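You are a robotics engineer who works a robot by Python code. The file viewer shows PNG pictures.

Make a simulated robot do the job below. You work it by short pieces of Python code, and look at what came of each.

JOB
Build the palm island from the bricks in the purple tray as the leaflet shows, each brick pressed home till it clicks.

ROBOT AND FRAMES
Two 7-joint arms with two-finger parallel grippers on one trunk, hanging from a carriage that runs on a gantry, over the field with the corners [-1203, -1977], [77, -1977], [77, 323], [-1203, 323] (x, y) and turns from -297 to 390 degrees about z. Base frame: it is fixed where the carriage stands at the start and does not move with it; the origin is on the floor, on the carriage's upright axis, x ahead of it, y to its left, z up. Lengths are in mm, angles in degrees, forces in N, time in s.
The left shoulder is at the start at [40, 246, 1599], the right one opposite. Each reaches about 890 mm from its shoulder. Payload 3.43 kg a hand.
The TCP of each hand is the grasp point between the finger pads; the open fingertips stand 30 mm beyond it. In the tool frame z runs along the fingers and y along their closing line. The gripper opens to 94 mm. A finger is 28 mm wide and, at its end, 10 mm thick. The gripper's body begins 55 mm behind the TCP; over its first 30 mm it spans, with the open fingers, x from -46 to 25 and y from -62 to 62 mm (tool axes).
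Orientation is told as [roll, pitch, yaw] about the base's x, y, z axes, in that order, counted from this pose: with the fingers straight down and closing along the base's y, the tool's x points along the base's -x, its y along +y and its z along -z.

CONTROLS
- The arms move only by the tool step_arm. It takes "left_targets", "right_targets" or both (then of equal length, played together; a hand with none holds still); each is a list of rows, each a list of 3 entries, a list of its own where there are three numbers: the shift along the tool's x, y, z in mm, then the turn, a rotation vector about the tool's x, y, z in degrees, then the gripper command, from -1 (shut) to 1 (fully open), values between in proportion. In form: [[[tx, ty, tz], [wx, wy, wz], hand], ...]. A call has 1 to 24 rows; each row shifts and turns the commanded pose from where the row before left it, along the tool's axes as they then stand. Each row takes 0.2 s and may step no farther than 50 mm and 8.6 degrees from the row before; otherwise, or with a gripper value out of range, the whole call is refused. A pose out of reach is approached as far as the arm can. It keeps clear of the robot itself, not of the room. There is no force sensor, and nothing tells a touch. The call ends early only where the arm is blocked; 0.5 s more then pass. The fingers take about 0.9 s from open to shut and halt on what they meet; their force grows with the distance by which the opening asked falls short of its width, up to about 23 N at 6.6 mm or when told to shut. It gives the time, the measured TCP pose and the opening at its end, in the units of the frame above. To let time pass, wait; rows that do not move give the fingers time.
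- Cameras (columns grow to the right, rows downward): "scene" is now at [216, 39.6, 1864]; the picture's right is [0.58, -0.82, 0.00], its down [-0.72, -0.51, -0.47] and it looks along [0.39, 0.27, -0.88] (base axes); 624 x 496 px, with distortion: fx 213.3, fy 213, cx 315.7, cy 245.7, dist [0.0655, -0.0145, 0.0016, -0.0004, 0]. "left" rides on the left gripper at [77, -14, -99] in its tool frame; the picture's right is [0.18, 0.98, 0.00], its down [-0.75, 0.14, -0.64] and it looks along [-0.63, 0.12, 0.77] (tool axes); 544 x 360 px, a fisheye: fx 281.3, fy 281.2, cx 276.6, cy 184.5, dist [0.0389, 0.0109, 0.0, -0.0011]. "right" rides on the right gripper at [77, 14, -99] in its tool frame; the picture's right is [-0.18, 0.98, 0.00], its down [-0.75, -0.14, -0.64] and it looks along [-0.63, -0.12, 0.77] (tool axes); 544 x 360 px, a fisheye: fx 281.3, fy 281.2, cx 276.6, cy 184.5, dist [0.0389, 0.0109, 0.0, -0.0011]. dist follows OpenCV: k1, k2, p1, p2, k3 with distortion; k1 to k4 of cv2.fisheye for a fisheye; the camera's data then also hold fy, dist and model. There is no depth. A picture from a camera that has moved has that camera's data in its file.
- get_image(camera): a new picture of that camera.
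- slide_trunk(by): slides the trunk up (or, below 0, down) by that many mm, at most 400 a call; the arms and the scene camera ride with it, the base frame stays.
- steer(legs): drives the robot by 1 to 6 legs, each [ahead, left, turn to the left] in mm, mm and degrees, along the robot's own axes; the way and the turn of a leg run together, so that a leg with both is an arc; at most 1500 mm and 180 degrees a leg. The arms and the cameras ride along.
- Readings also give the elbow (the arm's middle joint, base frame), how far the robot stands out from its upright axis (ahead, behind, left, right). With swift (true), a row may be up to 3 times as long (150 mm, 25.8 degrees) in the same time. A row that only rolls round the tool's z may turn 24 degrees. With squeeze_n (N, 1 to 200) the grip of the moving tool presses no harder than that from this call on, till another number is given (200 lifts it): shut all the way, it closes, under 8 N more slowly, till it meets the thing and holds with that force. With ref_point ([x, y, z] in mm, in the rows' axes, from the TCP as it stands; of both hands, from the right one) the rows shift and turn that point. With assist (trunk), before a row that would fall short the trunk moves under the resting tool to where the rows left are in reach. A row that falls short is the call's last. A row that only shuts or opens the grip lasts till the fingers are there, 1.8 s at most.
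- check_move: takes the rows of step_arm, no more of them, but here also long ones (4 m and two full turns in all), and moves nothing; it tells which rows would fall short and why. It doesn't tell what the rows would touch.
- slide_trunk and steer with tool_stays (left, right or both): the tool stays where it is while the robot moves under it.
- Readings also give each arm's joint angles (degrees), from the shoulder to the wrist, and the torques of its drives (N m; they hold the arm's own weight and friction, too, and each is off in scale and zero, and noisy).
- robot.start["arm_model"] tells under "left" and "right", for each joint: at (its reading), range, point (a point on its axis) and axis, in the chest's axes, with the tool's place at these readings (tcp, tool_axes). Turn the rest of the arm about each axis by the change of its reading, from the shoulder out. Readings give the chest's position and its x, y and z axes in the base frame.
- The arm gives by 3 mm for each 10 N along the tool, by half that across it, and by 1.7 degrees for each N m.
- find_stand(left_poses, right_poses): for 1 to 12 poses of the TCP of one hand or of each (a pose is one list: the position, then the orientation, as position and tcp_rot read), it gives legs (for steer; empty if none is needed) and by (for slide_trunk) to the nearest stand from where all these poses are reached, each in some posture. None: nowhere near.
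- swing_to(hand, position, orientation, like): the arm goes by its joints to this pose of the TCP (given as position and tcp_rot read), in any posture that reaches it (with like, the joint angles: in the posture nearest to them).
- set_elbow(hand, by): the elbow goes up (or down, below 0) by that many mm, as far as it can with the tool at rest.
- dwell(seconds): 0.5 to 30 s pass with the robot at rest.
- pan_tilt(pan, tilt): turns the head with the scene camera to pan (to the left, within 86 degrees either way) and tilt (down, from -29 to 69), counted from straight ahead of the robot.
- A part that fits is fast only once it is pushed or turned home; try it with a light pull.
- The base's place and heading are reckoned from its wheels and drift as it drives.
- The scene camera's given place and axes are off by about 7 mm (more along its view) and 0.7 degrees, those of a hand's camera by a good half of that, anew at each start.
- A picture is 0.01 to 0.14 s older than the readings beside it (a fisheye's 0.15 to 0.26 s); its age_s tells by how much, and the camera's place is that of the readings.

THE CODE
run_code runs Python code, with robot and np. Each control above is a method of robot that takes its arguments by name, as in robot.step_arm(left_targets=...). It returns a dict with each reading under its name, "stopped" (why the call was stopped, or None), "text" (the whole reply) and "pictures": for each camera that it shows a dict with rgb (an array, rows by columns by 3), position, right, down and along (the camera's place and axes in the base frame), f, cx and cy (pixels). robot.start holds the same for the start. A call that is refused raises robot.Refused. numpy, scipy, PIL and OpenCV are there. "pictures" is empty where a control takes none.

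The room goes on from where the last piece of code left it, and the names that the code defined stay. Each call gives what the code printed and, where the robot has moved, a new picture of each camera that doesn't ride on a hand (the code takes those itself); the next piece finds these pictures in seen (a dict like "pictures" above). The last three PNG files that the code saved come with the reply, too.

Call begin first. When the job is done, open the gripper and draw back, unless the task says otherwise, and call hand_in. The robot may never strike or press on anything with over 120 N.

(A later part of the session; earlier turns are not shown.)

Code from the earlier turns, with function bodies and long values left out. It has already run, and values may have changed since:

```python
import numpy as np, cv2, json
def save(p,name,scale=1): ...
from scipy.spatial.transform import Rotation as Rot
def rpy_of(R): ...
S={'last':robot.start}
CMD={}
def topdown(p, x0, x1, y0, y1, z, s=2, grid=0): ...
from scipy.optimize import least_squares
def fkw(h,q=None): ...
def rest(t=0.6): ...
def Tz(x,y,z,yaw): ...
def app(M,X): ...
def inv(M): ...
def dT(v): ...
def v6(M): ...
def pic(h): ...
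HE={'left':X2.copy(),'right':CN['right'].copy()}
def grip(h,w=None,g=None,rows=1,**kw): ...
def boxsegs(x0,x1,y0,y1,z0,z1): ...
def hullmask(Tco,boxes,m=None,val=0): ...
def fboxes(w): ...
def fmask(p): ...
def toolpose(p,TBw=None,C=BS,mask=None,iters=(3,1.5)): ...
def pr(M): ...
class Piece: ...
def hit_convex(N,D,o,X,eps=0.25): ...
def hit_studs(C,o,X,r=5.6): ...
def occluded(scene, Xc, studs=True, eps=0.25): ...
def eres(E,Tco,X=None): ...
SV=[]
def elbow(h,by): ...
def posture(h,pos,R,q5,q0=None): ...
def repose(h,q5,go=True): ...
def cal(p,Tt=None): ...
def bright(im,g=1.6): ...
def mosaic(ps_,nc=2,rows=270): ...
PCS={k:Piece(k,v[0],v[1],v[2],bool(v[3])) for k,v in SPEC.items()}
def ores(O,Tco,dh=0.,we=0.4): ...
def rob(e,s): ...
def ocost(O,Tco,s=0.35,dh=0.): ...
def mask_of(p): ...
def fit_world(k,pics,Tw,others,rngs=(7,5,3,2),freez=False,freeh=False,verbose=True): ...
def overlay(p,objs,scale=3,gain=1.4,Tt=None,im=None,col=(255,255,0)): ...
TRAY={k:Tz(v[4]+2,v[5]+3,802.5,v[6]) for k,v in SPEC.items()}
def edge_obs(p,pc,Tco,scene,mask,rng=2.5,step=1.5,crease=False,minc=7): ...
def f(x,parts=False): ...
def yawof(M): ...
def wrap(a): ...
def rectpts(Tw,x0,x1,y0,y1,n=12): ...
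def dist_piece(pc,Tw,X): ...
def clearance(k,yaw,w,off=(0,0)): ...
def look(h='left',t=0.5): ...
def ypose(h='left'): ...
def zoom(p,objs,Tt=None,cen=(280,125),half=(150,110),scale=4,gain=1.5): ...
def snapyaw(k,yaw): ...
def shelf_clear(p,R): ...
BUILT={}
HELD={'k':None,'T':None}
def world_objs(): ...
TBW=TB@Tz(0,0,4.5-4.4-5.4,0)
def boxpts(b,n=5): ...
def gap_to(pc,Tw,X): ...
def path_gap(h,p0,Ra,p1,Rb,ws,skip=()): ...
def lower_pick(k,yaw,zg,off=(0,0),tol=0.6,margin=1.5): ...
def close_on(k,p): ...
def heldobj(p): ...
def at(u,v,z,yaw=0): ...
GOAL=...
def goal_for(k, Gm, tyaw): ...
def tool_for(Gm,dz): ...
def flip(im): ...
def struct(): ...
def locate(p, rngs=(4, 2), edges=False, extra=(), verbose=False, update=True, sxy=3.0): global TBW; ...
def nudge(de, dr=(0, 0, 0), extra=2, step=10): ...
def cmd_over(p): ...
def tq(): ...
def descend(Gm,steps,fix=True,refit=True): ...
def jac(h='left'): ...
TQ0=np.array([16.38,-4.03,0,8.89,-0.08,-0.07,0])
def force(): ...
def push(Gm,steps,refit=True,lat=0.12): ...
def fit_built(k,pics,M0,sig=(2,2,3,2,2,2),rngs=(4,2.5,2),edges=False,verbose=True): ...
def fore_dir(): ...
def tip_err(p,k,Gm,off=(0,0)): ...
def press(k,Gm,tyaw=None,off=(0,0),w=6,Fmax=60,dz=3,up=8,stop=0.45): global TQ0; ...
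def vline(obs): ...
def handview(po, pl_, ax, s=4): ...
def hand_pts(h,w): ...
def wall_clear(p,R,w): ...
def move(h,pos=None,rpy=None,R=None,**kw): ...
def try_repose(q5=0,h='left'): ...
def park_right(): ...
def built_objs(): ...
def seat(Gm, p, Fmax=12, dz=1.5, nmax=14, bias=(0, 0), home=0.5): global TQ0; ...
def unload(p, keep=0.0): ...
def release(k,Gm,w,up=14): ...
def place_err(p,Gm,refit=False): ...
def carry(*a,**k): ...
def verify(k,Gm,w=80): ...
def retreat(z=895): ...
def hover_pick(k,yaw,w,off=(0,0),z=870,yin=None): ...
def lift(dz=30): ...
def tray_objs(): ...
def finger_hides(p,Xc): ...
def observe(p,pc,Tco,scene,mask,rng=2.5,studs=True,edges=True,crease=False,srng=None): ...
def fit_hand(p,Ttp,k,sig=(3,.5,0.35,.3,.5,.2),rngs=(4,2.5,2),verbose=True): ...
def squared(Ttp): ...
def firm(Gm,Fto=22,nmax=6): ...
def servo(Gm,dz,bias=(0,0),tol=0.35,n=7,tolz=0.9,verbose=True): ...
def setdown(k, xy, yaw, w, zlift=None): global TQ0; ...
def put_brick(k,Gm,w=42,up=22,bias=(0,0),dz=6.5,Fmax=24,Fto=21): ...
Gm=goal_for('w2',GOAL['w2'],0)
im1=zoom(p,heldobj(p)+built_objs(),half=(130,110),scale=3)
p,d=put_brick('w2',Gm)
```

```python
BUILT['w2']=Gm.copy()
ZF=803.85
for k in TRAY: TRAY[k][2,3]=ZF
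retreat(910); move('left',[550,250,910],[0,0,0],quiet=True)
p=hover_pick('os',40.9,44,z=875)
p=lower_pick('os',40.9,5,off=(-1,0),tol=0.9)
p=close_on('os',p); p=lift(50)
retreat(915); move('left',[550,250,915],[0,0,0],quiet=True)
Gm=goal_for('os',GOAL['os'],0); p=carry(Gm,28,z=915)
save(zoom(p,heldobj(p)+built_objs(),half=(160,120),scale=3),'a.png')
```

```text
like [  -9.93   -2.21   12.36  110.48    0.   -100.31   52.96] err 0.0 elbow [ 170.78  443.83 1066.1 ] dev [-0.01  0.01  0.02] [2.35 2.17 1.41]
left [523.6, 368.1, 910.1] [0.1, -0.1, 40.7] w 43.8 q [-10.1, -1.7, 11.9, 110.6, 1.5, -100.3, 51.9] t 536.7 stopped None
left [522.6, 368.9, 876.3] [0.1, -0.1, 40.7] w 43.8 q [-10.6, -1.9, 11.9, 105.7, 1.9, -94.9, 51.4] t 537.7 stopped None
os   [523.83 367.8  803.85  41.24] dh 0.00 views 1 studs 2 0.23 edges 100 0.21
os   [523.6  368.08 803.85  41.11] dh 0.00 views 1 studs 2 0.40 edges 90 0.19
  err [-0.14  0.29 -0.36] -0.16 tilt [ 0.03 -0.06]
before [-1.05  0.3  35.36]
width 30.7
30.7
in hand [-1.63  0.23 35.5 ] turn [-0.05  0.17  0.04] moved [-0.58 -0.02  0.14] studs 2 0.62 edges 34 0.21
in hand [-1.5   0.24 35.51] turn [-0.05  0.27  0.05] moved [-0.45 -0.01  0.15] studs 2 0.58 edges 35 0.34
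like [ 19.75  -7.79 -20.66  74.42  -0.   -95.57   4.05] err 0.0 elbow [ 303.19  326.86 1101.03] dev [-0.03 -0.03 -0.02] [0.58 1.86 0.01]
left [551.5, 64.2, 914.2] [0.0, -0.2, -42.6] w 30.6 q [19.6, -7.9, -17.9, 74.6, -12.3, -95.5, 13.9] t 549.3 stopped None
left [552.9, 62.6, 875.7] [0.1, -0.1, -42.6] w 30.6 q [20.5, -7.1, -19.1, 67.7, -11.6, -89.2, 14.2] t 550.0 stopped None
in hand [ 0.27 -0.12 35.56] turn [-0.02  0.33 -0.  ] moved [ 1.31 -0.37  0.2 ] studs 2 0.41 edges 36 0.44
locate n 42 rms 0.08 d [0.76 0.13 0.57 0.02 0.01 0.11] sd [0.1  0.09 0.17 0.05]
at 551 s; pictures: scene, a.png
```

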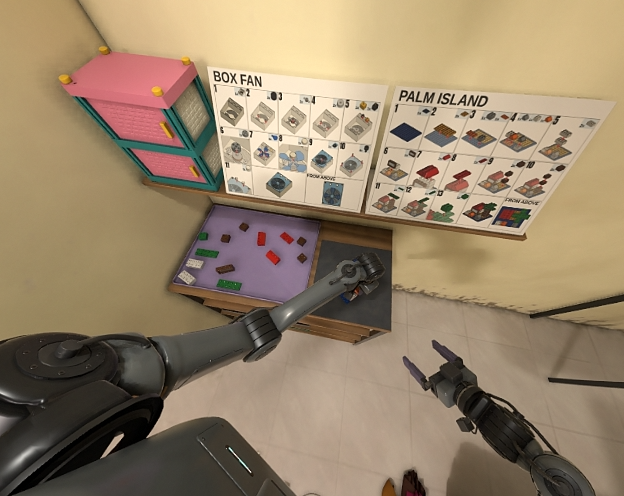

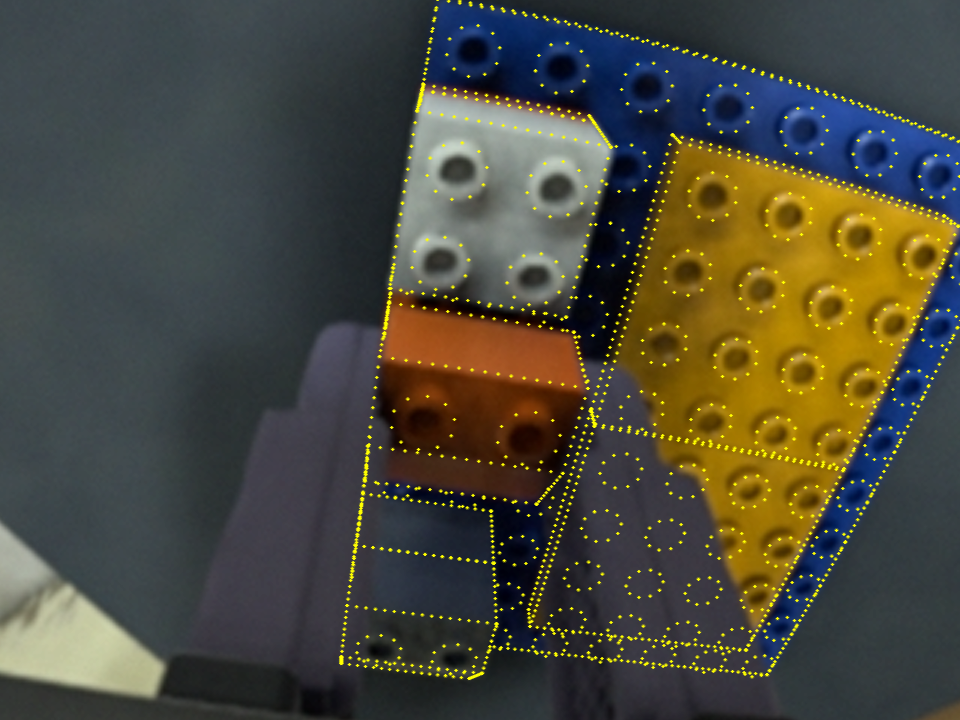

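```python
def crop_held(p,Ttp,s=9,gain=2.0):
    im=overlay(p,[(PCS[HELD['k']],Ttp)],s,gain,Tt=np.eye(4)); return im[90*s:185*s,235*s:325*s]
Tn=HELD['T'].copy()
save(np.hstack([crop_held(p,HELD['T0']),crop_held(p,Tn)]),'a.png')
Tco=inv(HE['left'])@Tn; O=observe(p,PCS['os'],Tco,[(PCS['os'],Tco)],mask_of(p),3); a,b=ores(O,Tco); print(a,O['w'].ravel())
for i in np.unique(O['E']['i']): print(i,PCS['os'].E[i][:2],(O['E']['i']==i).sum(),np.median(eres(O['E'],Tco)[O['E']['i']==i]))
```

```text
[-1.13 -0.03  0.74 -0.12] [1. 1.]
0 ((-15.7, -15.7, 0), (-15.7, 15.7, 0)) 17 0.4466322995942317
6 ((15.7, -15.7, 7.7), (15.7, 15.7, 7.7)) 16 0.5672681710197998
13 ((-15.7, -15.7, 19.2), (-15.7, -15.7, 0)) 2 -0.1978430132463721
14 ((-15.7, 15.7, 19.2), (-15.7, 15.7, 0)) 2 0.22428526862557338
at 551 s; pictures: a.png
```

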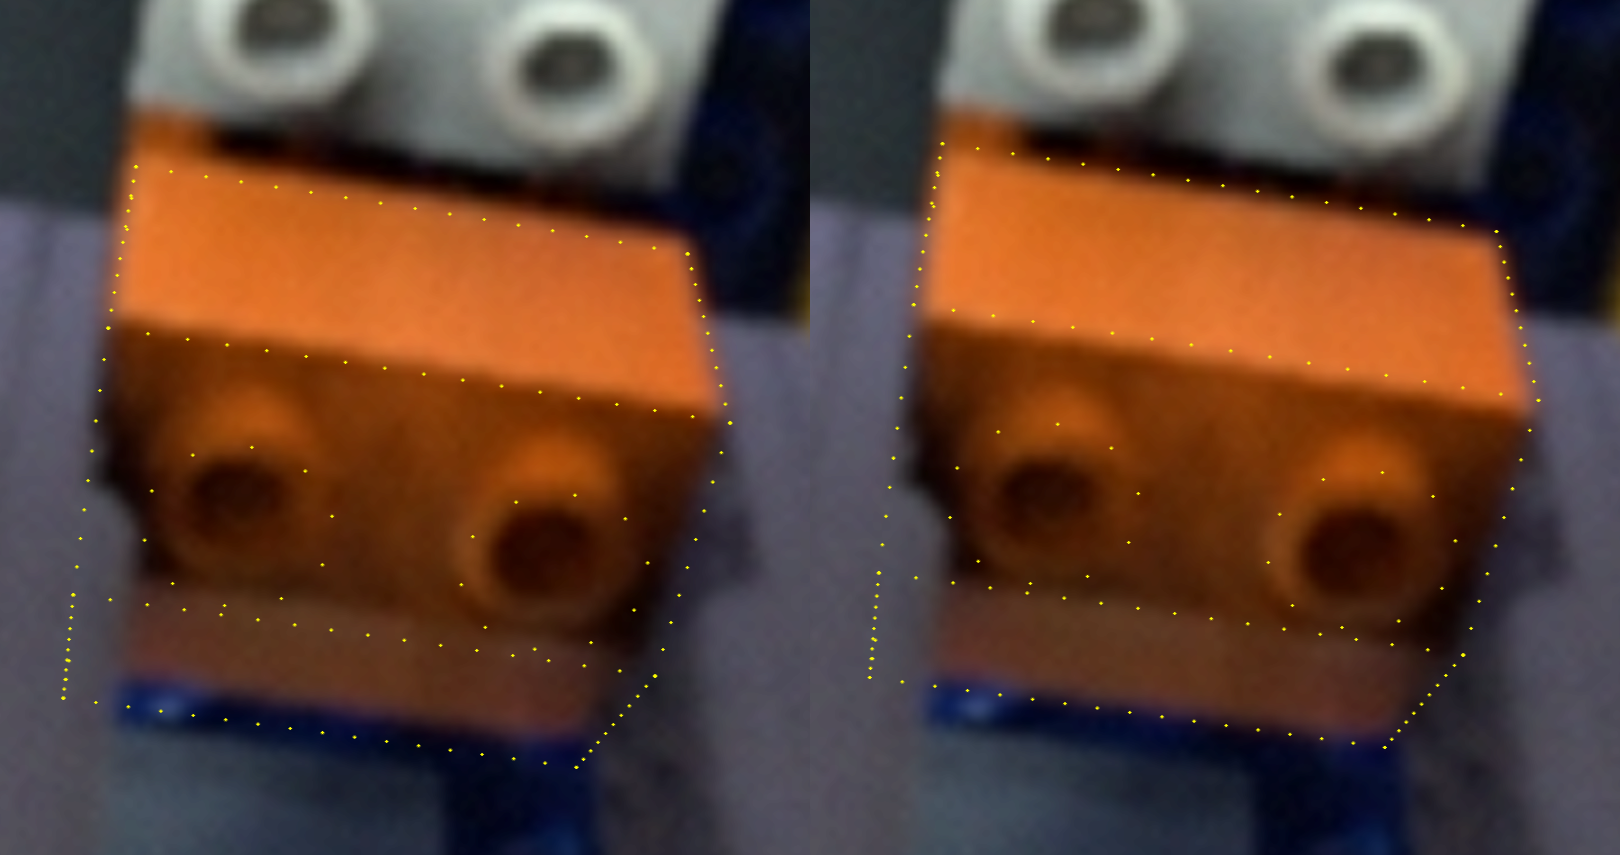

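```python
HP=[p]
move('left',[550,64,915],quiet=True); HP.append(look())
move('left',[545,140,915],[0,0,-10],quiet=True); HP.append(look())
move('left',[530,330,915],[0,0,25],quiet=True); HP.append(look())
def fit_multi(pics,Ttp,k,sig=(3,.5,0.35,.3,.5,.2),studs=True,edges=True,crease=True,rngs=(3,2.5,2)):
    pc=PCS[k]; Xi=inv(HE['left']); d=np.zeros(6)
    def Tx(d):
        M=Ttp.copy(); M[:3,3]+=d[:3]; M[:3,:3]=Rot.from_rotvec(np.radians(d[3:])).as_matrix()@Ttp[:3,:3]; return M
    for rng in rngs:
        Tco=Xi@Tx(d); Os=[observe(q,pc,Tco,[(pc,Tco)],mask_of(q),rng,studs=studs,edges=edges,crease=crease) for q in pics]
        d=least_squares(lambda d:np.concatenate([ocost(O,Xi@Tx(d),.6) for O in Os]+[d/np.array(sig)]),d).x
    return Tx(d),d,Os
for q in HP:
    M,d,Os=fit_multi([q],HELD['T0'],'os',studs=False); M2,d2,_=fit_multi([q],HELD['T0'],'os',edges=False)
    Tco=inv(HE['left'])@HELD['T0']; E=Os[0]['E']
    print('edges',M[:3,3],d[3:],'studs',M2[:3,3],[(int(i),round(float(np.median(eres(E,Tco)[E['i']==i])),2)) for i in np.unique(E['i']) if (E['i']==i).sum()>4])
print(fit_multi(HP,HELD['T0'],'os',sig=(3,1,2,1,5,.5))[1])
save(np.vstack([np.hstack([crop_held(q,HELD['T0'],7,1.8) for q in HP[i:i+2]]) for i in(0,2)]),'a.png')
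```

```text
edges [ 0.24  0.01 35.48] [-0.    0.32 -0.01] studs [ 0.21  0.26 35.39] [(0, -2.23), (6, 2.73), (9, 2.48), (12, -1.05)]
edges [-0.05  0.18 35.45] [ 0.    0.21 -0.  ] studs [ 0.16  0.22 35.39] [(0, -1.61), (6, 2.97), (9, 2.48), (12, -1.07)]
edges [-0.14  0.17 35.44] [ 0.    0.16 -0.  ] studs [ 0.27  0.21 35.39] [(0, -1.51), (6, 2.99), (9, 2.56), (12, -1.05)]
edges [-0.34  0.24 35.42] [-0.    0.09  0.  ] studs [ 0.54  0.29 35.4 ] [(0, -1.23), (6, 3.01), (9, 2.47), (12, -0.97)]
[-0.64  0.18  3.5  -0.15  0.72  0.09]
at 556 s; pictures: scene, a.png
```

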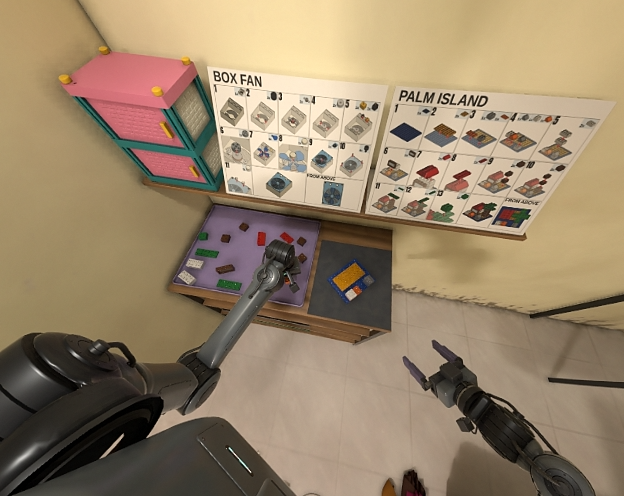

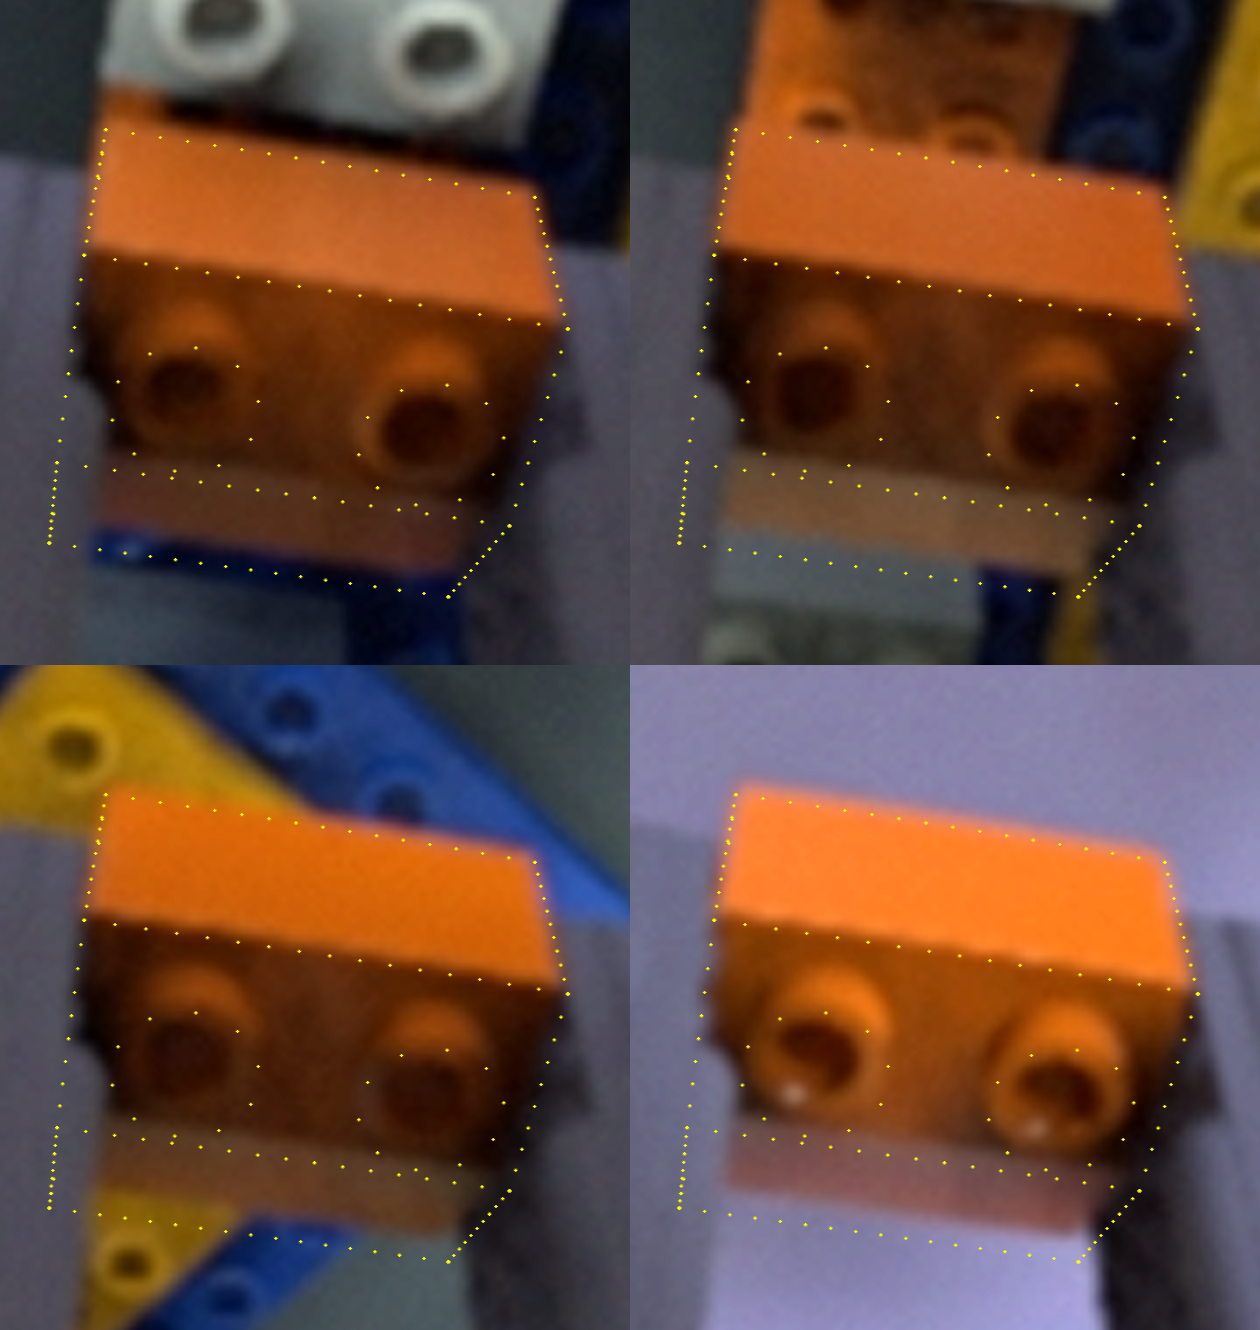

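```python
HELD['T']=fit_multi(HP,HELD['T0'],'os',sig=(3,1,3,1,2,.5))[0]; print(HELD['T'][:3,3])
move('left',[535,400,890],[0,0,-15],quiet=True); print(S['last']['left_joint angles'])
p=setdown('os',(535,400),-15,44)
fit_world('os',[p],TRAY['os'],TRAY,(3,2.5),freez=True)
try_repose(8)
p=lower_pick('os',-15,4.5,off=(-1,0),tol=0.9); im1=zoom(p,tray_objs(),half=(130,110),scale=3)
p=close_on('os',p); pc0=p; p=lift(50); pc1=p
save(np.hstack([crop_held(q,HELD['T0'],7,1.8) for q in (pc0,pc1)]),'a.png')
```

```text
[-1.83  0.48 39.1 ]
[-8.9, -3.8, 19.9, 106.8, -5.7, -97.1, -4.9]
set down at height -1.0044324574154189
os   [536.34 400.2  803.85 -15.32] dh 0.00 views 1 studs 2 0.12 edges 100 0.25
os   [536.65 400.2  803.32 -15.22] dh 0.00 views 1 studs 2 0.07 edges 100 0.27
like [ -8.66  -2.66  16.41  98.52   8.   -89.45 -15.  ] err 0.0 elbow [ 176.86  439.44 1066.38] dev [-0.4  0.   0. ] [0.28 0.35 0.74]
left [535.9, 400.6, 841.5] [0.1, -0.1, -15.3] w 44.5 q [-8.8, -2.8, 19.1, 98.8, -5.5, -89.5, -4.4] t 563.2 stopped None
os   [536.25 399.88 803.85 -15.32] dh 0.00 views 1 studs 2 0.12 edges 100 0.27
  err [-0.6  -0.03 -0.82] -0.06 tilt [ 0.13 -0.06]
before [-0.39 -0.27 35.32]
width 30.4
30.4
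in hand [-0.6   0.24 35.53] turn [ 0.02 -0.04 -0.01] moved [-0.21 -0.01  0.21] studs 2 0.27 edges 37 0.27
in hand [-0.62  0.25 35.46] turn [ 0.04 -0.16 -0.01] moved [-0.23  0.    0.14] studs 2 0.24 edges 36 0.18
at 569 s; pictures: scene, a.png
```

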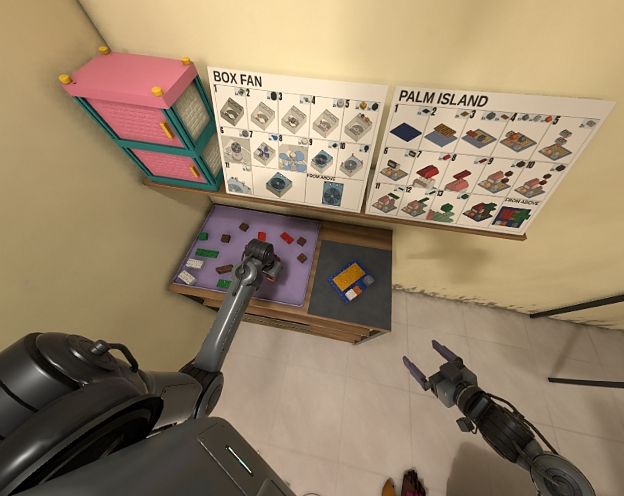

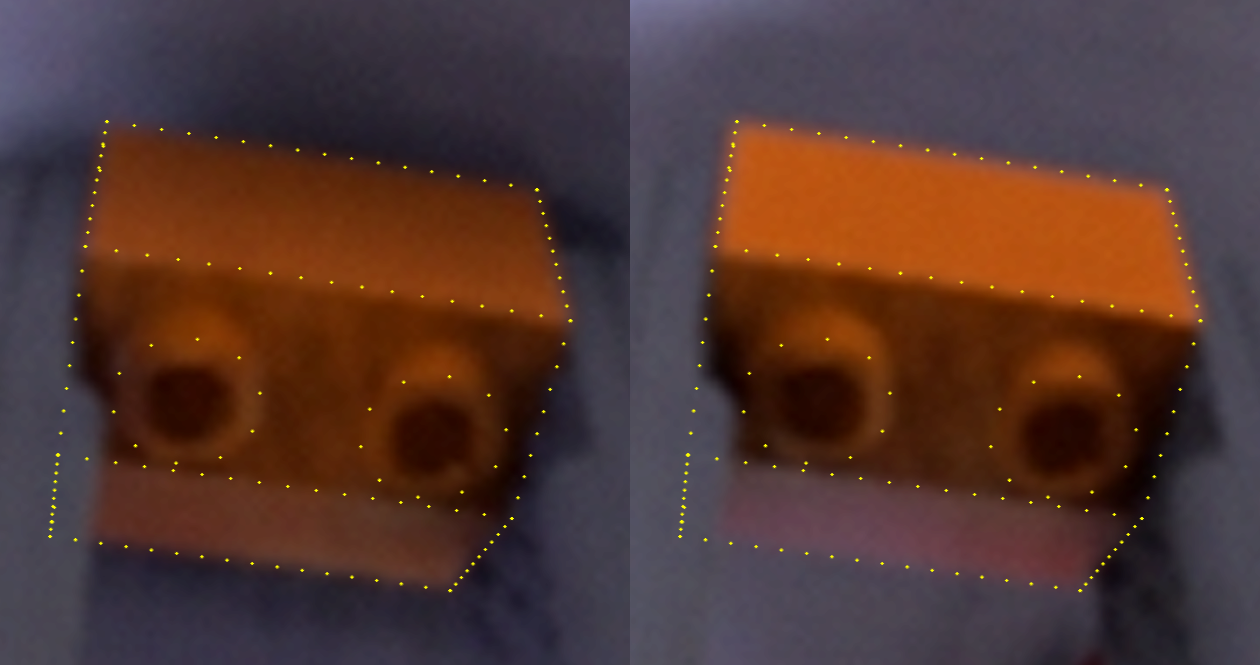

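```python
def slip(p):
    M,d,_=fit_multi([p],HELD['T0'],HELD['k'],sig=(3,1,3,.5,2,.3),rngs=(4,3,2)); print('  free in-hand change',d); return d
def carry(Gm,dz=12,z=None):
    P,rpy=tool_for(Gm,dz); z=max(890,P[2]+10) if z is None else z
    if P[0]>612:
        move('left',[605,P[1],z],[0,0,rpy[2]],quiet=True)
        move('left',[608,P[1],888],quiet=True); move('left',[min(P[0],632),P[1],872],quiet=True)
        move('left',[P[0],P[1],max(P[2],865)],quiet=True)
    else: move('left',[P[0],P[1],z],[0,0,rpy[2]],quiet=True)
    move('left',P,extra=2,margin=0.0); p=look()
    HELD['T']=fit_hand(p,HELD['T0'],HELD['k']); HELD['Th']=HELD['T'].copy(); slip(p); locate(p,verbose=True); return p
slip(pc1); retreat(915); move('left',[550,250,915],[0,0,-25],quiet=True); slip(look())
Gm=goal_for('os',GOAL['os'],0); p=carry(Gm,28,z=915)
save(np.hstack([crop_held(p,HELD['T0'],7,1.8)[:660],zoom(p,heldobj(p)+built_objs(),half=(130,110),scale=3)]),'a.png')
```

```text
free in-hand change [-0.84  0.22  1.4   0.07  0.17 -0.01]
  free in-hand change [-0.6   0.08  1.11  0.02  0.05  0.  ]
left [552.0, 59.9, 873.5] [0.0, -0.2, -42.7] w 30.4 q [20.4, -7.6, -20.0, 67.2, -6.6, -88.8, 9.9] t 573.0 stopped None
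in hand [-0.29  0.21 35.29] turn [-0.01  0.08  0.  ] moved [ 0.1  -0.04 -0.03] studs 2 0.15 edges 34 0.19
  free in-hand change [ 0.16 -0.06 -0.11  0.01  0.3  -0.  ]
locate n 43 rms 0.06 d [-0.97  0.14  0.09  0.01  0.01 -0.08] sd [0.09 0.08 0.16 0.05]
at 574 s; pictures: scene, a.png
```

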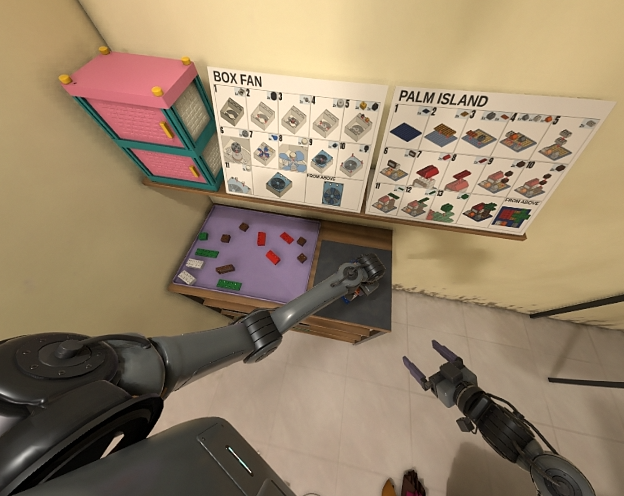

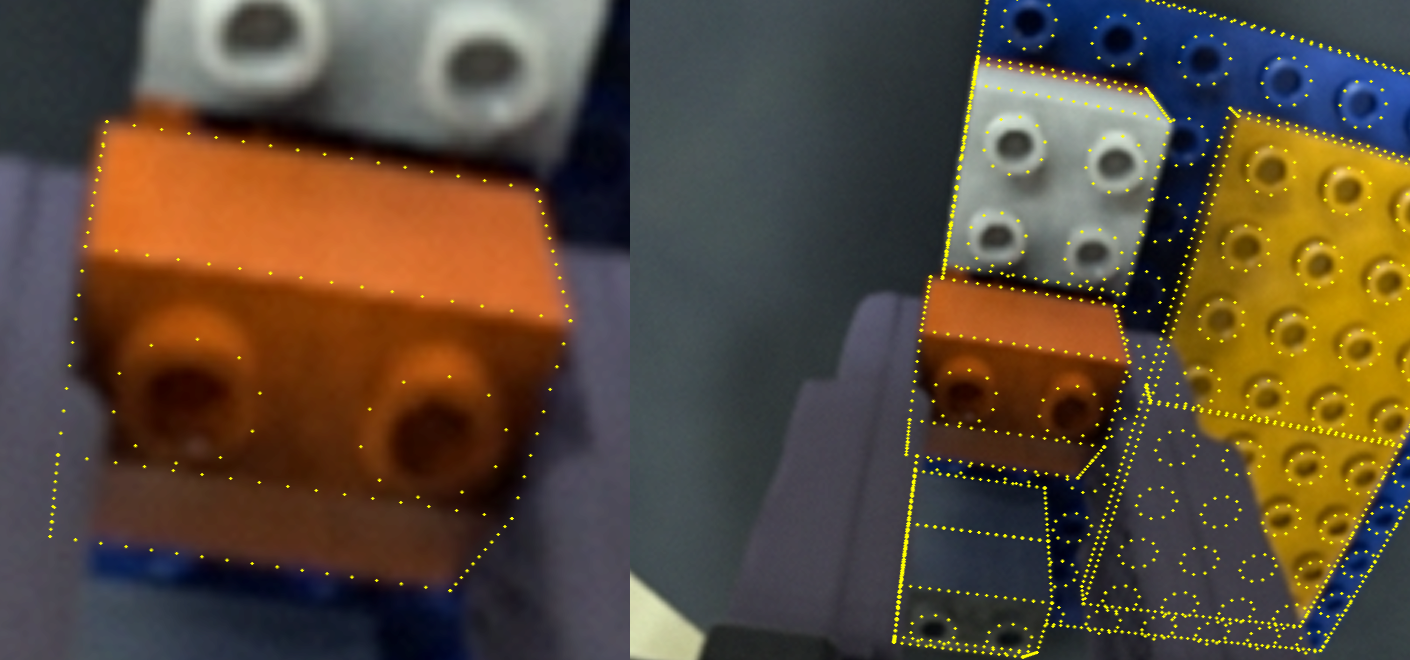

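```python
OPT={'refit':True}
def place_err(p,Gm,refit=False):
    if refit and OPT['refit']: HELD['T']=fit_hand(p,HELD['Th'],HELD['k'],sig=(2,.3,.2,.3,.5,.2),rngs=(3,2),verbose=False)
    Tb=locate(p); M=Tb@HELD['T']
    e=M[:3,3]-Gm[:3,3]; r=Rot.from_matrix(M[:3,:3]@Gm[:3,:3].T).as_rotvec(degrees=True); return e,r
def slide_down(Gm,z0,z1,bias,step=4):
    global TQ0
    p,e,r=servo(Gm,z0,bias,tol=.45); TQ0=tq()
    while e[2]>z1+1:
        ee=e[:2]-bias; s=min(step,e[2]-z1); nudge([*(-ee*(np.abs(ee)>.4)*.8),-s],step=3); p=look(); e,r=place_err(p,Gm); F=force()
        print('  down e',e,'F',F)
        if np.linalg.norm(F)>3.5: raise RuntimeError('contact on the way down')
    return p,e,r
OPT['refit']=False
p,e,r=slide_down(Gm,22.5,7,np.array([1.4,0]))
p,e,r=seat(Gm,p,Fmax=24,bias=(.6,0),nmax=24,dz=1.3)
```

```text
servo 0 e [-0.16 -2.1  24.15] r [-0.02 -0.03 -0.  ] n 43 rms 0.06
  servo 2 e [ 1.67  0.27 23.01] r [0.02 0.02 0.01] n 44 rms 0.10
  down e [ 1.5   0.32 19.79] F [-0.07  0.03  0.13]
  down e [ 1.28  0.94 15.9 ] F [ 0.04 -0.03  0.18]
  down e [ 1.39 -0.53 12.42] F [ 0.09  0.15 -0.08]
  down e [1.85 0.45 8.52] F [ 0.08  0.03 -0.09]
  down e [ 1.12 -0.31  6.61] F [ 0.13  0.13 -0.02]
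  e [ 1.11 -0.31  5.66] r [-0.01 -0.03  0.01] over 2.0 held [-0.29  0.21 35.29] F [-0.07 -0.08 -0.14]
  e [0.25 0.3  4.62] r [-0.01  0.02  0.02] over 1.8 held [-0.29  0.21 35.29] F [ 0.03 -0.12  0.13]
  e [-0.09  0.06  3.58] r [0.   0.08 0.01] over 1.5 held [-0.29  0.21 35.29] F [ 0.33  0.05 -2.48]
  e [-0.06  0.08  3.34] r [-0.17  0.21 -0.01] over 0.5 held [-0.29  0.21 35.29] F [ 2.72  1.21 -5.41]
  e [-0.08  0.05  3.13] r [-0.16  0.09 -0.02] over -1.8 held [-0.29  0.21 35.29] F [ 2.14  0.88 -9.33]
  e [-0.07  0.09  1.08] r [-0.13 -0.11 -0.02] over -2.3 held [-0.29  0.21 35.29] F [ 1.01  1.76 -9.5 ]
  e [-0.05  0.06  0.14] r [ 0.   -0.07  0.04] over -3.8 held [-0.29  0.21 35.29] F [  1.67   1.21 -13.2 ]
at 592 s; pictures: scene
```

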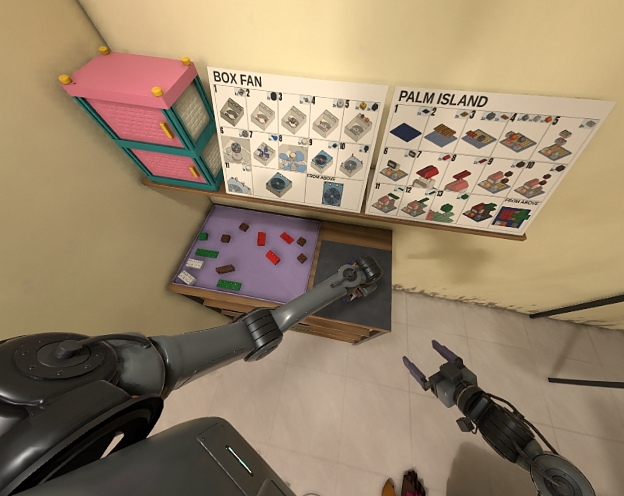

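```python
CMD['left']=(CMD['left'][0]-[0,0,1.9],CMD['left'][1])
def sync(p):
    d=p['Tv'][:3,3]-p['cmd'][:3,3]
    if np.linalg.norm(d)>1.0: CMD['left']=(CMD['left'][0]+.8*d,CMD['left'][1]); print('  resync',d)
_servo=servo
def servo(*a,**k):
    p,e,r=_servo(*a,**k); sync(p); return p,e,r
p,e,r=firm(Gm,21); unload(p); rest(); print(force())
p,d=release('os',Gm,38,24); OPT['refit']=True
save(zoom(p,built_objs()+[(PCS['os'],TBW@Gm)],half=(160,120),scale=3),'a.png')
```

```text
firm e [-0.05  0.05  0.15] over -9.7 held [-0.29  0.21 35.29] F [  2.23   0.68 -19.76]
  firm e [-0.06  0.04  0.16] over -11.3 held [-0.29  0.21 35.29] F [  2.92   1.5  -24.45]
[0.01 0.01 0.56]
os offset [ 0.   -0.    0.01 -0.08  0.28  0.  ] sd [0.05 0.05 1.45 0.49 1.54 0.05] studs 2 0.06
  free fit [ 0.18  0.01 -0.14 -0.15  0.07  0.19]
at 599 s; pictures: scene, a.png
```

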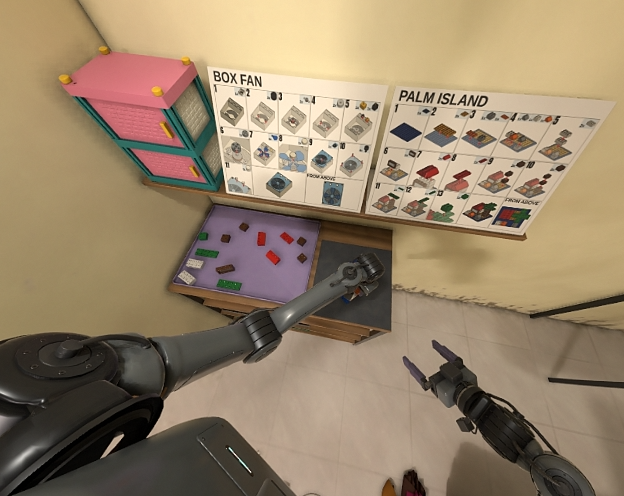

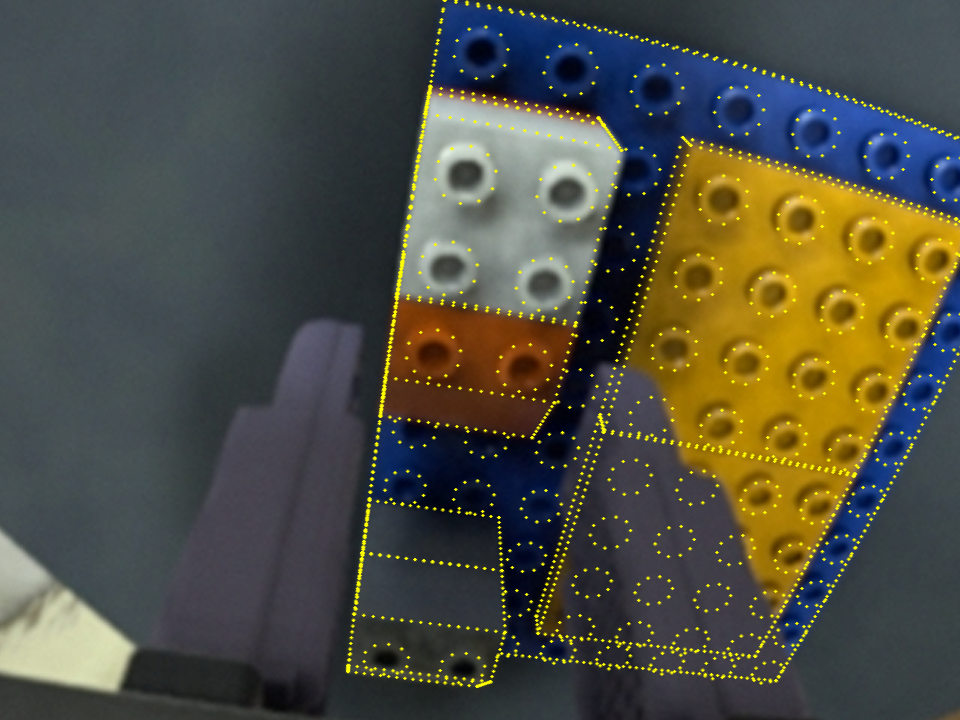

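```python
BUILT['os']=Gm.copy()
retreat(910); move('left',[560,400,905],[0,0,20],g=44/47-1,quiet=True); move('left',[550,660,905],[0,0,88],quiet=True); try_repose(0)
p=hover_pick('wA',88.5,44,z=875); print(fkw('left')[2][3:6],wall_clear(*CMD['left'],44))
TRAY['wB']=fit_world('wB',[p],TRAY['wB'],TRAY,(4,3,2.5))
p=lower_pick('wA',88.5,8,tol=0.9); im1=zoom(p,tray_objs(),half=(160,110),scale=3)
p=close_on('wA',p); p=lift(55); slip(p)
save(np.hstack([im1,zoom(p,heldobj(p),half=(100,110),scale=3)]),'a.png')
```

```text
like [  2.13   3.3   57.14  95.23   0.   -99.15  55.42] err 0.0 elbow [ 245.31  465.33 1068.38] dev [-2.42 -2.57 -0.24] [0.49 0.27 0.51]
left [550.8, 659.7, 904.4] [0.1, 0.0, 87.9] w 43.5 q [1.6, 3.8, 55.5, 94.9, 4.4, -99.0, 52.7] t 605.7 stopped None
left [547.3, 749.0, 876.9] [0.1, 0.1, 88.5] w 43.5 q [5.2, 11.7, 65.4, 79.4, 2.8, -92.3, 44.4] t 608.2 stopped None
wA   [547.17 747.21 803.85  88.58] dh 0.00 views 1 studs 8 0.13 edges 124 0.38
[[ 278.34  506.22 1081.19]
 [ 491.73  693.89 1061.32]
 [ 547.75  748.16 1064.38]] 13.900004982706264
wB   [483.96 752.29 803.85  65.99] dh 0.00 views 1 studs 5 0.07 edges 17 0.55
wA   [547.67 746.78 803.85  88.58] dh 0.00 views 1 studs 8 0.19 edges 115 0.25
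  err [-0.4  -0.93 -1.08] 0.05 tilt [0.05 0.02]
  err [ 0.41  0.46 -0.48] 0.06 tilt [0.04 0.05]
before [-0.5  -0.43 38.48]
width 30.4
30.4
in hand [-0.66  0.33 38.5 ] turn [0.01 0.08 0.1 ] moved [-0.15  0.08  0.02] studs 8 0.17 edges 52 0.11
in hand [-0.65  0.33 38.48] turn [-0.    0.12  0.12] moved [-0.14  0.08  0.  ] studs 8 0.17 edges 56 0.09
  free in-hand change [-0.06  0.07 -0.1  -0.01  0.16  0.15]
at 616 s; pictures: scene, a.png
```

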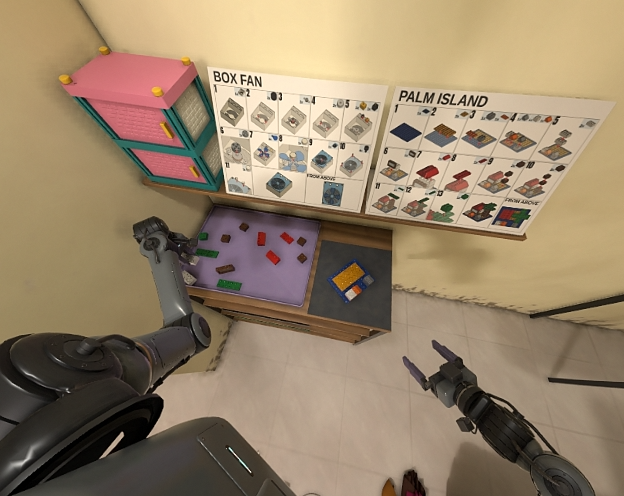

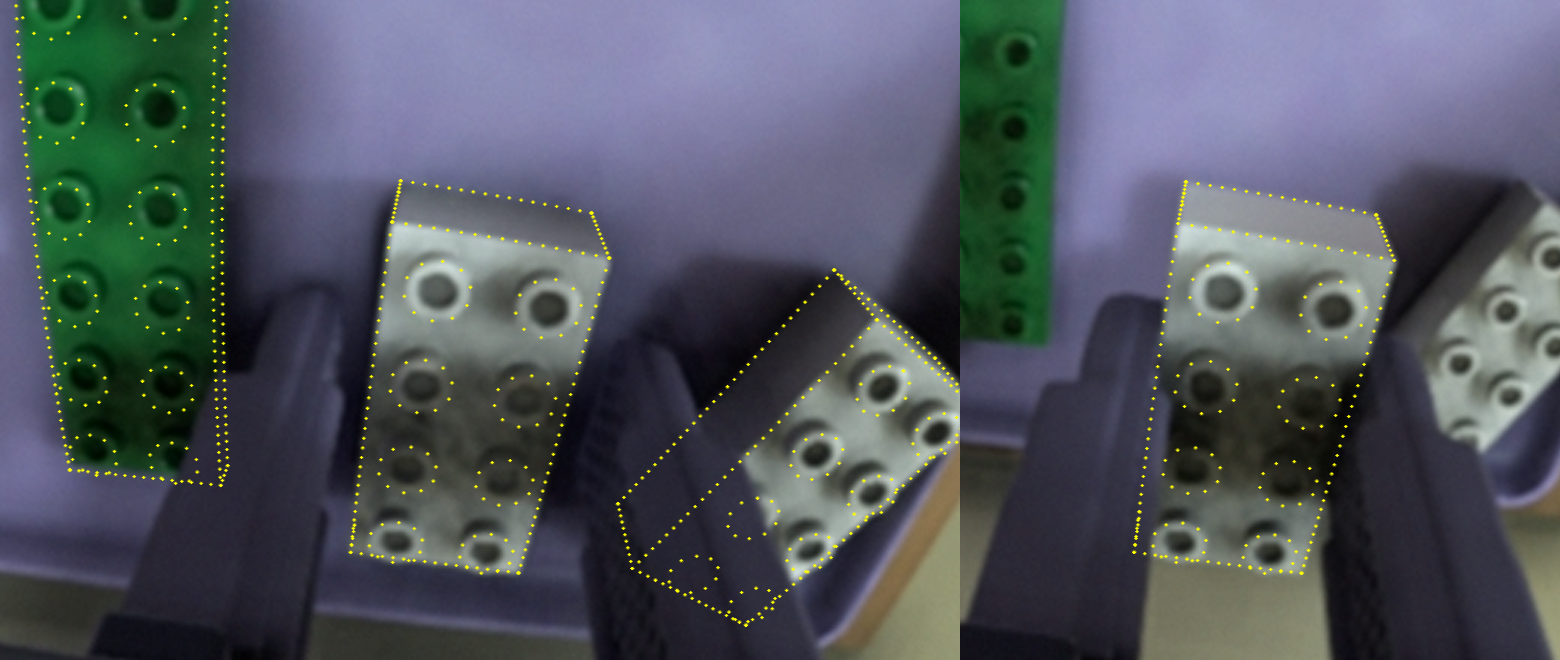

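```python
move('left',[555,690,905],quiet=True); move('left',[570,400,905],[0,0,20],quiet=True); move('left',[585,250,905],[0,0,-25],quiet=True)
Gm=goal_for('wA',GOAL['wA'],0); p=carry(Gm,12,z=905); im1=zoom(p,heldobj(p)+built_objs(),half=(150,110),scale=3)
p,d=put_brick('wA',Gm,Fmax=30,Fto=27)
save(np.hstack([im1,zoom(p,built_objs()+[(PCS['wA'],TBW@Gm)],half=(130,110),scale=3)]),'a.png'); print(v6(TBW))
```

```text
left [593.6, 134.1, 864.3] [0.1, -0.2, -42.4] w 30.4 q [20.0, -2.1, -9.0, 68.0, -29.5, -87.6, 20.7] t 622.4 stopped None
in hand [-0.47  0.14 38.32] turn [-0.06  0.03  0.1 ] moved [ 0.04 -0.11 -0.15] studs 8 0.12 edges 57 0.18
  free in-hand change [ 0.17 -0.1  -0.36 -0.12  0.21  0.12]
locate n 30 rms 0.13 d [-0.21 -0.31  0.84 -0.01 -0.   -0.1 ] sd [0.1  0.08 0.15 0.06]
  servo 0 e [-1.46 -0.66 12.05] r [ 0.09 -0.14  0.03] n 30 rms 0.13
  servo 2 e [-0.16  0.14  6.35] r [ 0.07 -0.11 -0.02] n 29 rms 0.12
  e [0.57 0.74 4.62] r [ 0.09 -0.14 -0.07] over -0.3 held [-0.47  0.14 38.29] F [-0.01  0.21 -0.4 ]
  e [-0.13 -0.04  4.06] r [ 0.14 -0.23  0.12] over -1.3 held [-0.51  0.14 38.32] F [-0.24 -0.13 -1.18]
  e [-0.09 -0.04  3.74] r [ 0.13 -0.13  0.1 ] over -2.5 held [-0.53  0.14 38.32] F [ 1.56  0.32 -5.41]
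  e [-0.14 -0.02  3.64] r [ 0.12 -0.28  0.12] over -4.9 held [-0.52  0.14 38.33] F [ 1.21  0.51 -9.14]
  e [-0.1  -0.02  3.36] r [ 0.12 -0.24  0.1 ] over -7.1 held [-0.53  0.13 38.33] F [  3.3    1.07 -14.58]
  e [-0.1  -0.04  1.28] r [ 0.16 -0.52  0.09] over -7.5 held [-0.51  0.15 38.32] F [  0.73  -0.47 -15.2 ]
  e [ 0.03 -0.07  0.38] r [ 0.12 -0.61  0.06] over -9.1 held [-0.57  0.14 38.33] F [  0.72   0.76 -17.93]
  firm e [ 0.12 -0.05  0.17] over -12.9 held [-0.6   0.15 38.33] F [  2.02   1.2  -26.68]
  firm e [ 0.47 -0.02 -0.49] over -13.6 held [-0.84  0.18 38.15] F [  2.96   1.66 -29.38]
  rest force [ 1.11  0.55 -1.41]
wA offset [-0.    0.    0.26  0.19 -0.31 -0.  ] sd [0.05 0.05 0.27 0.24 0.33 0.05] studs 8 0.13
  free fit [-0.35  0.07  0.64  0.45  0.02  0.04]
[596.52  89.09 802.75   0.     0.   -42.75]
at 642 s; pictures: scene, a.png
```

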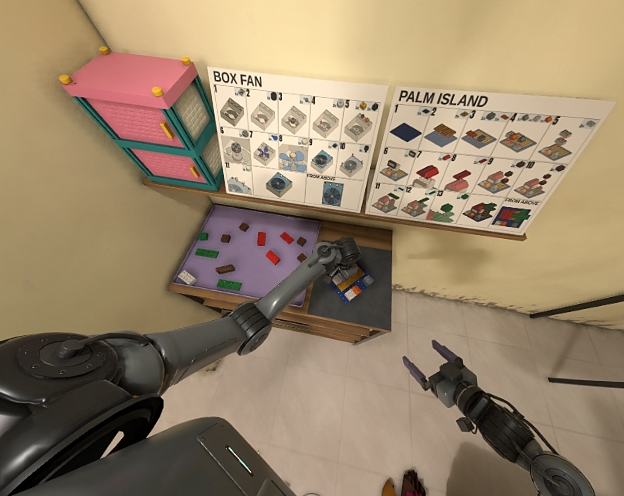

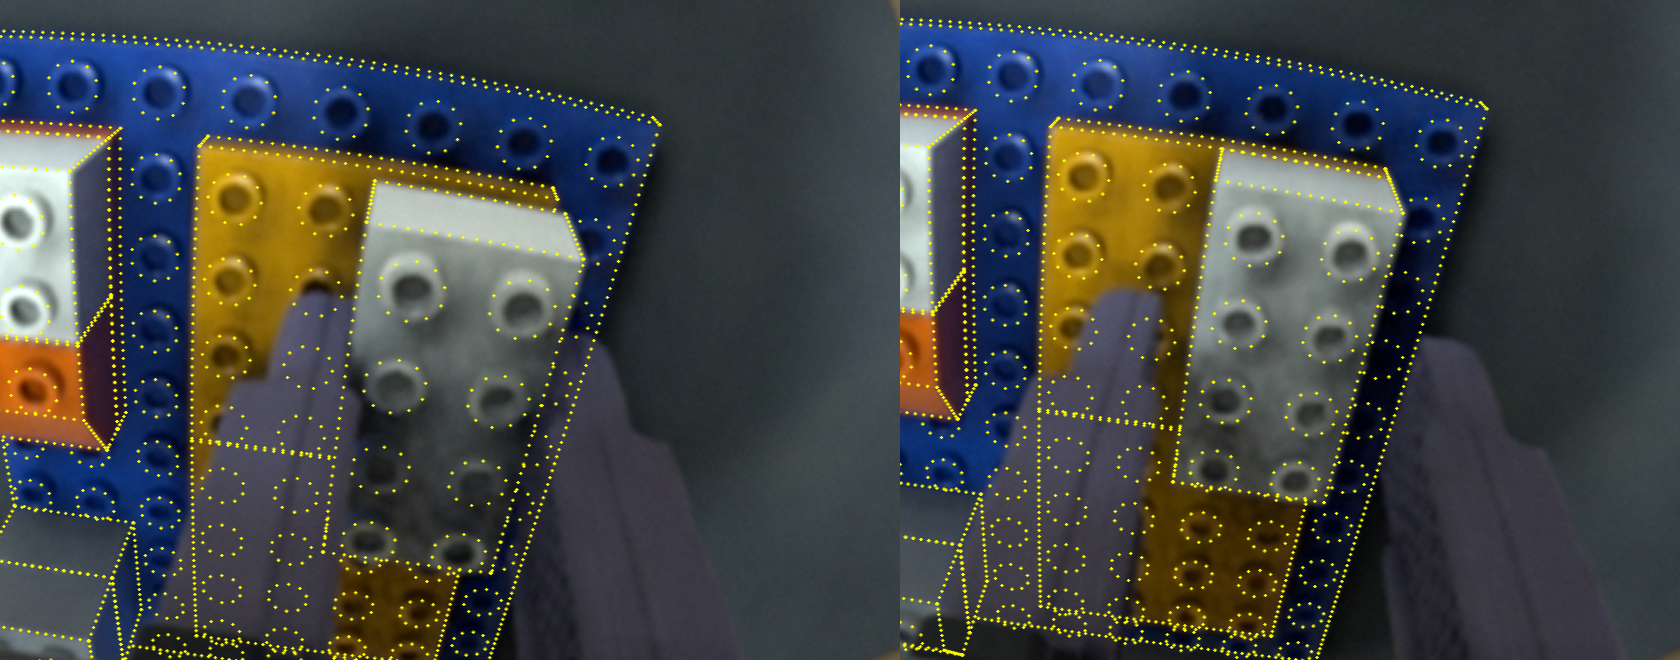

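```python
BUILT['wA']=Gm.copy(); print('palm at',app(TBW@GOAL['B1'],[0,0,0]))
P=app(TBW@Gm,[0,0,38.5]); yw=yawof(TBW)
move('left',[P[0],P[1],CMD['left'][0][2]],[0,0,yw],quiet=True); move('left',P,step=8,extra=2,quiet=True,margin=2)
for i in range(2):
    p=look(); Tb=locate(p); e=Tb[:3,3]-app(Gm,[0,0,38.5]); ey=rpy_of(Tb[:3,:3])[2]; print(e,ey)
    if np.abs(e).max()<.6: break
    nudge(-e,[0,0,-ey])
print(grip('left',g=-1,rows=2)); p=look(); Tb0=locate(p); TQ0=tq(); print(pr(Tb0))
move('left',CMD['left'][0]+[0,0,3.5],extra=2,quiet=True,margin=None); p=look()
def base_in_tool(p,Tb):
    X=HE['left']; d=np.zeros(6); st=struct()
    for rng in (4,2):
        Tc=inv(Tb@dT(d)@X); sc=[(pc,Tc@M) for pc,M in st]; obs=[(observe(p,pc,Tc@M,sc,mask_of(p),rng,edges=False,srng=rng*.75),M) for pc,M in st]
        d=least_squares(lambda d:np.concatenate([ocost(O,inv(Tb@dT(d)@X)@M) for O,M in obs]+[d*.05]),d).x
    return d
print('change of the plate relative to the hand',base_in_tool(p,Tb0),'hand z',p['Tm'][2,3]-(TBW@Tb0)[2,3],force())
```

```text
palm at [642.63  68.26 814.55]
[-0.77  1.03  0.73] 0.27551938428294054
[ 0.24 -1.   -0.3 ] -0.23714304834818892
30.1
[-31.98  31.91  50.92  -0.22  -0.     0.33]
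change of the plate relative to the hand [ 0.    0.02 -0.03  0.02  0.01  0.01] hand z 2.7852442191885984 [0.59 0.37 1.37]
at 648 s; pictures: scene
```

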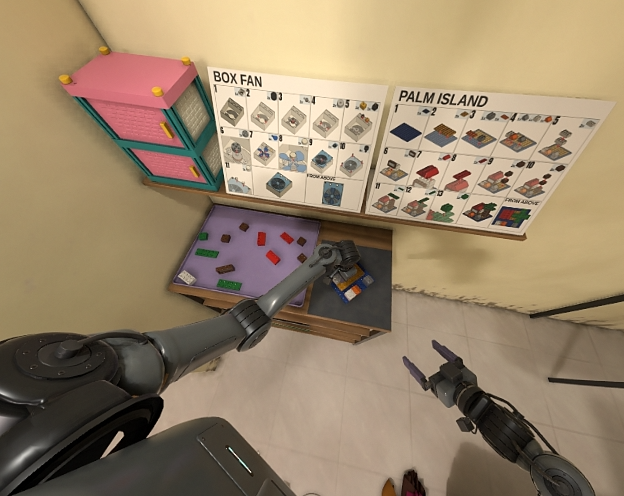

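```python
move('left',CMD['left'][0]+[-33,-8,0],step=6,extra=2,quiet=True,margin=None)
move('left',CMD['left'][0]+[0,0,-3.7],step=2,extra=2,quiet=True,margin=None); p=look(); print(base_in_tool(p,Tb0),force())
N=p['Ta']@inv(Tb0); print(v6(N)); TBW=Tz(N[0,3],N[1,3],TBW[2,3],yawof(N))
grip('left',44,rows=2); move('left',CMD['left'][0]+[0,0,30],step=8,extra=2,quiet=True,margin=None); p=look(); locate(p,verbose=True); print(v6(TBW),'palm at',app(TBW@GOAL['B1'],[0,0,0]))
save(zoom(p,built_objs(),half=(220,120),scale=3),'a.png')
```

```text
[ 0.05  0.01 -0.08  0.01 -0.04  0.02] [-1.34 -0.94 -0.59]
[563.97  81.66 802.06   0.09  -0.04 -43.3 ]
locate n 47 rms 0.13 d [ 0.7  -0.43  1.06 -0.01 -0.01 -0.18] sd [0.09 0.08 0.14 0.05]
[563.88  81.81 802.75   0.     0.   -43.2 ] palm at [609.82  60.61 814.55]
at 654 s; pictures: scene, a.png
```

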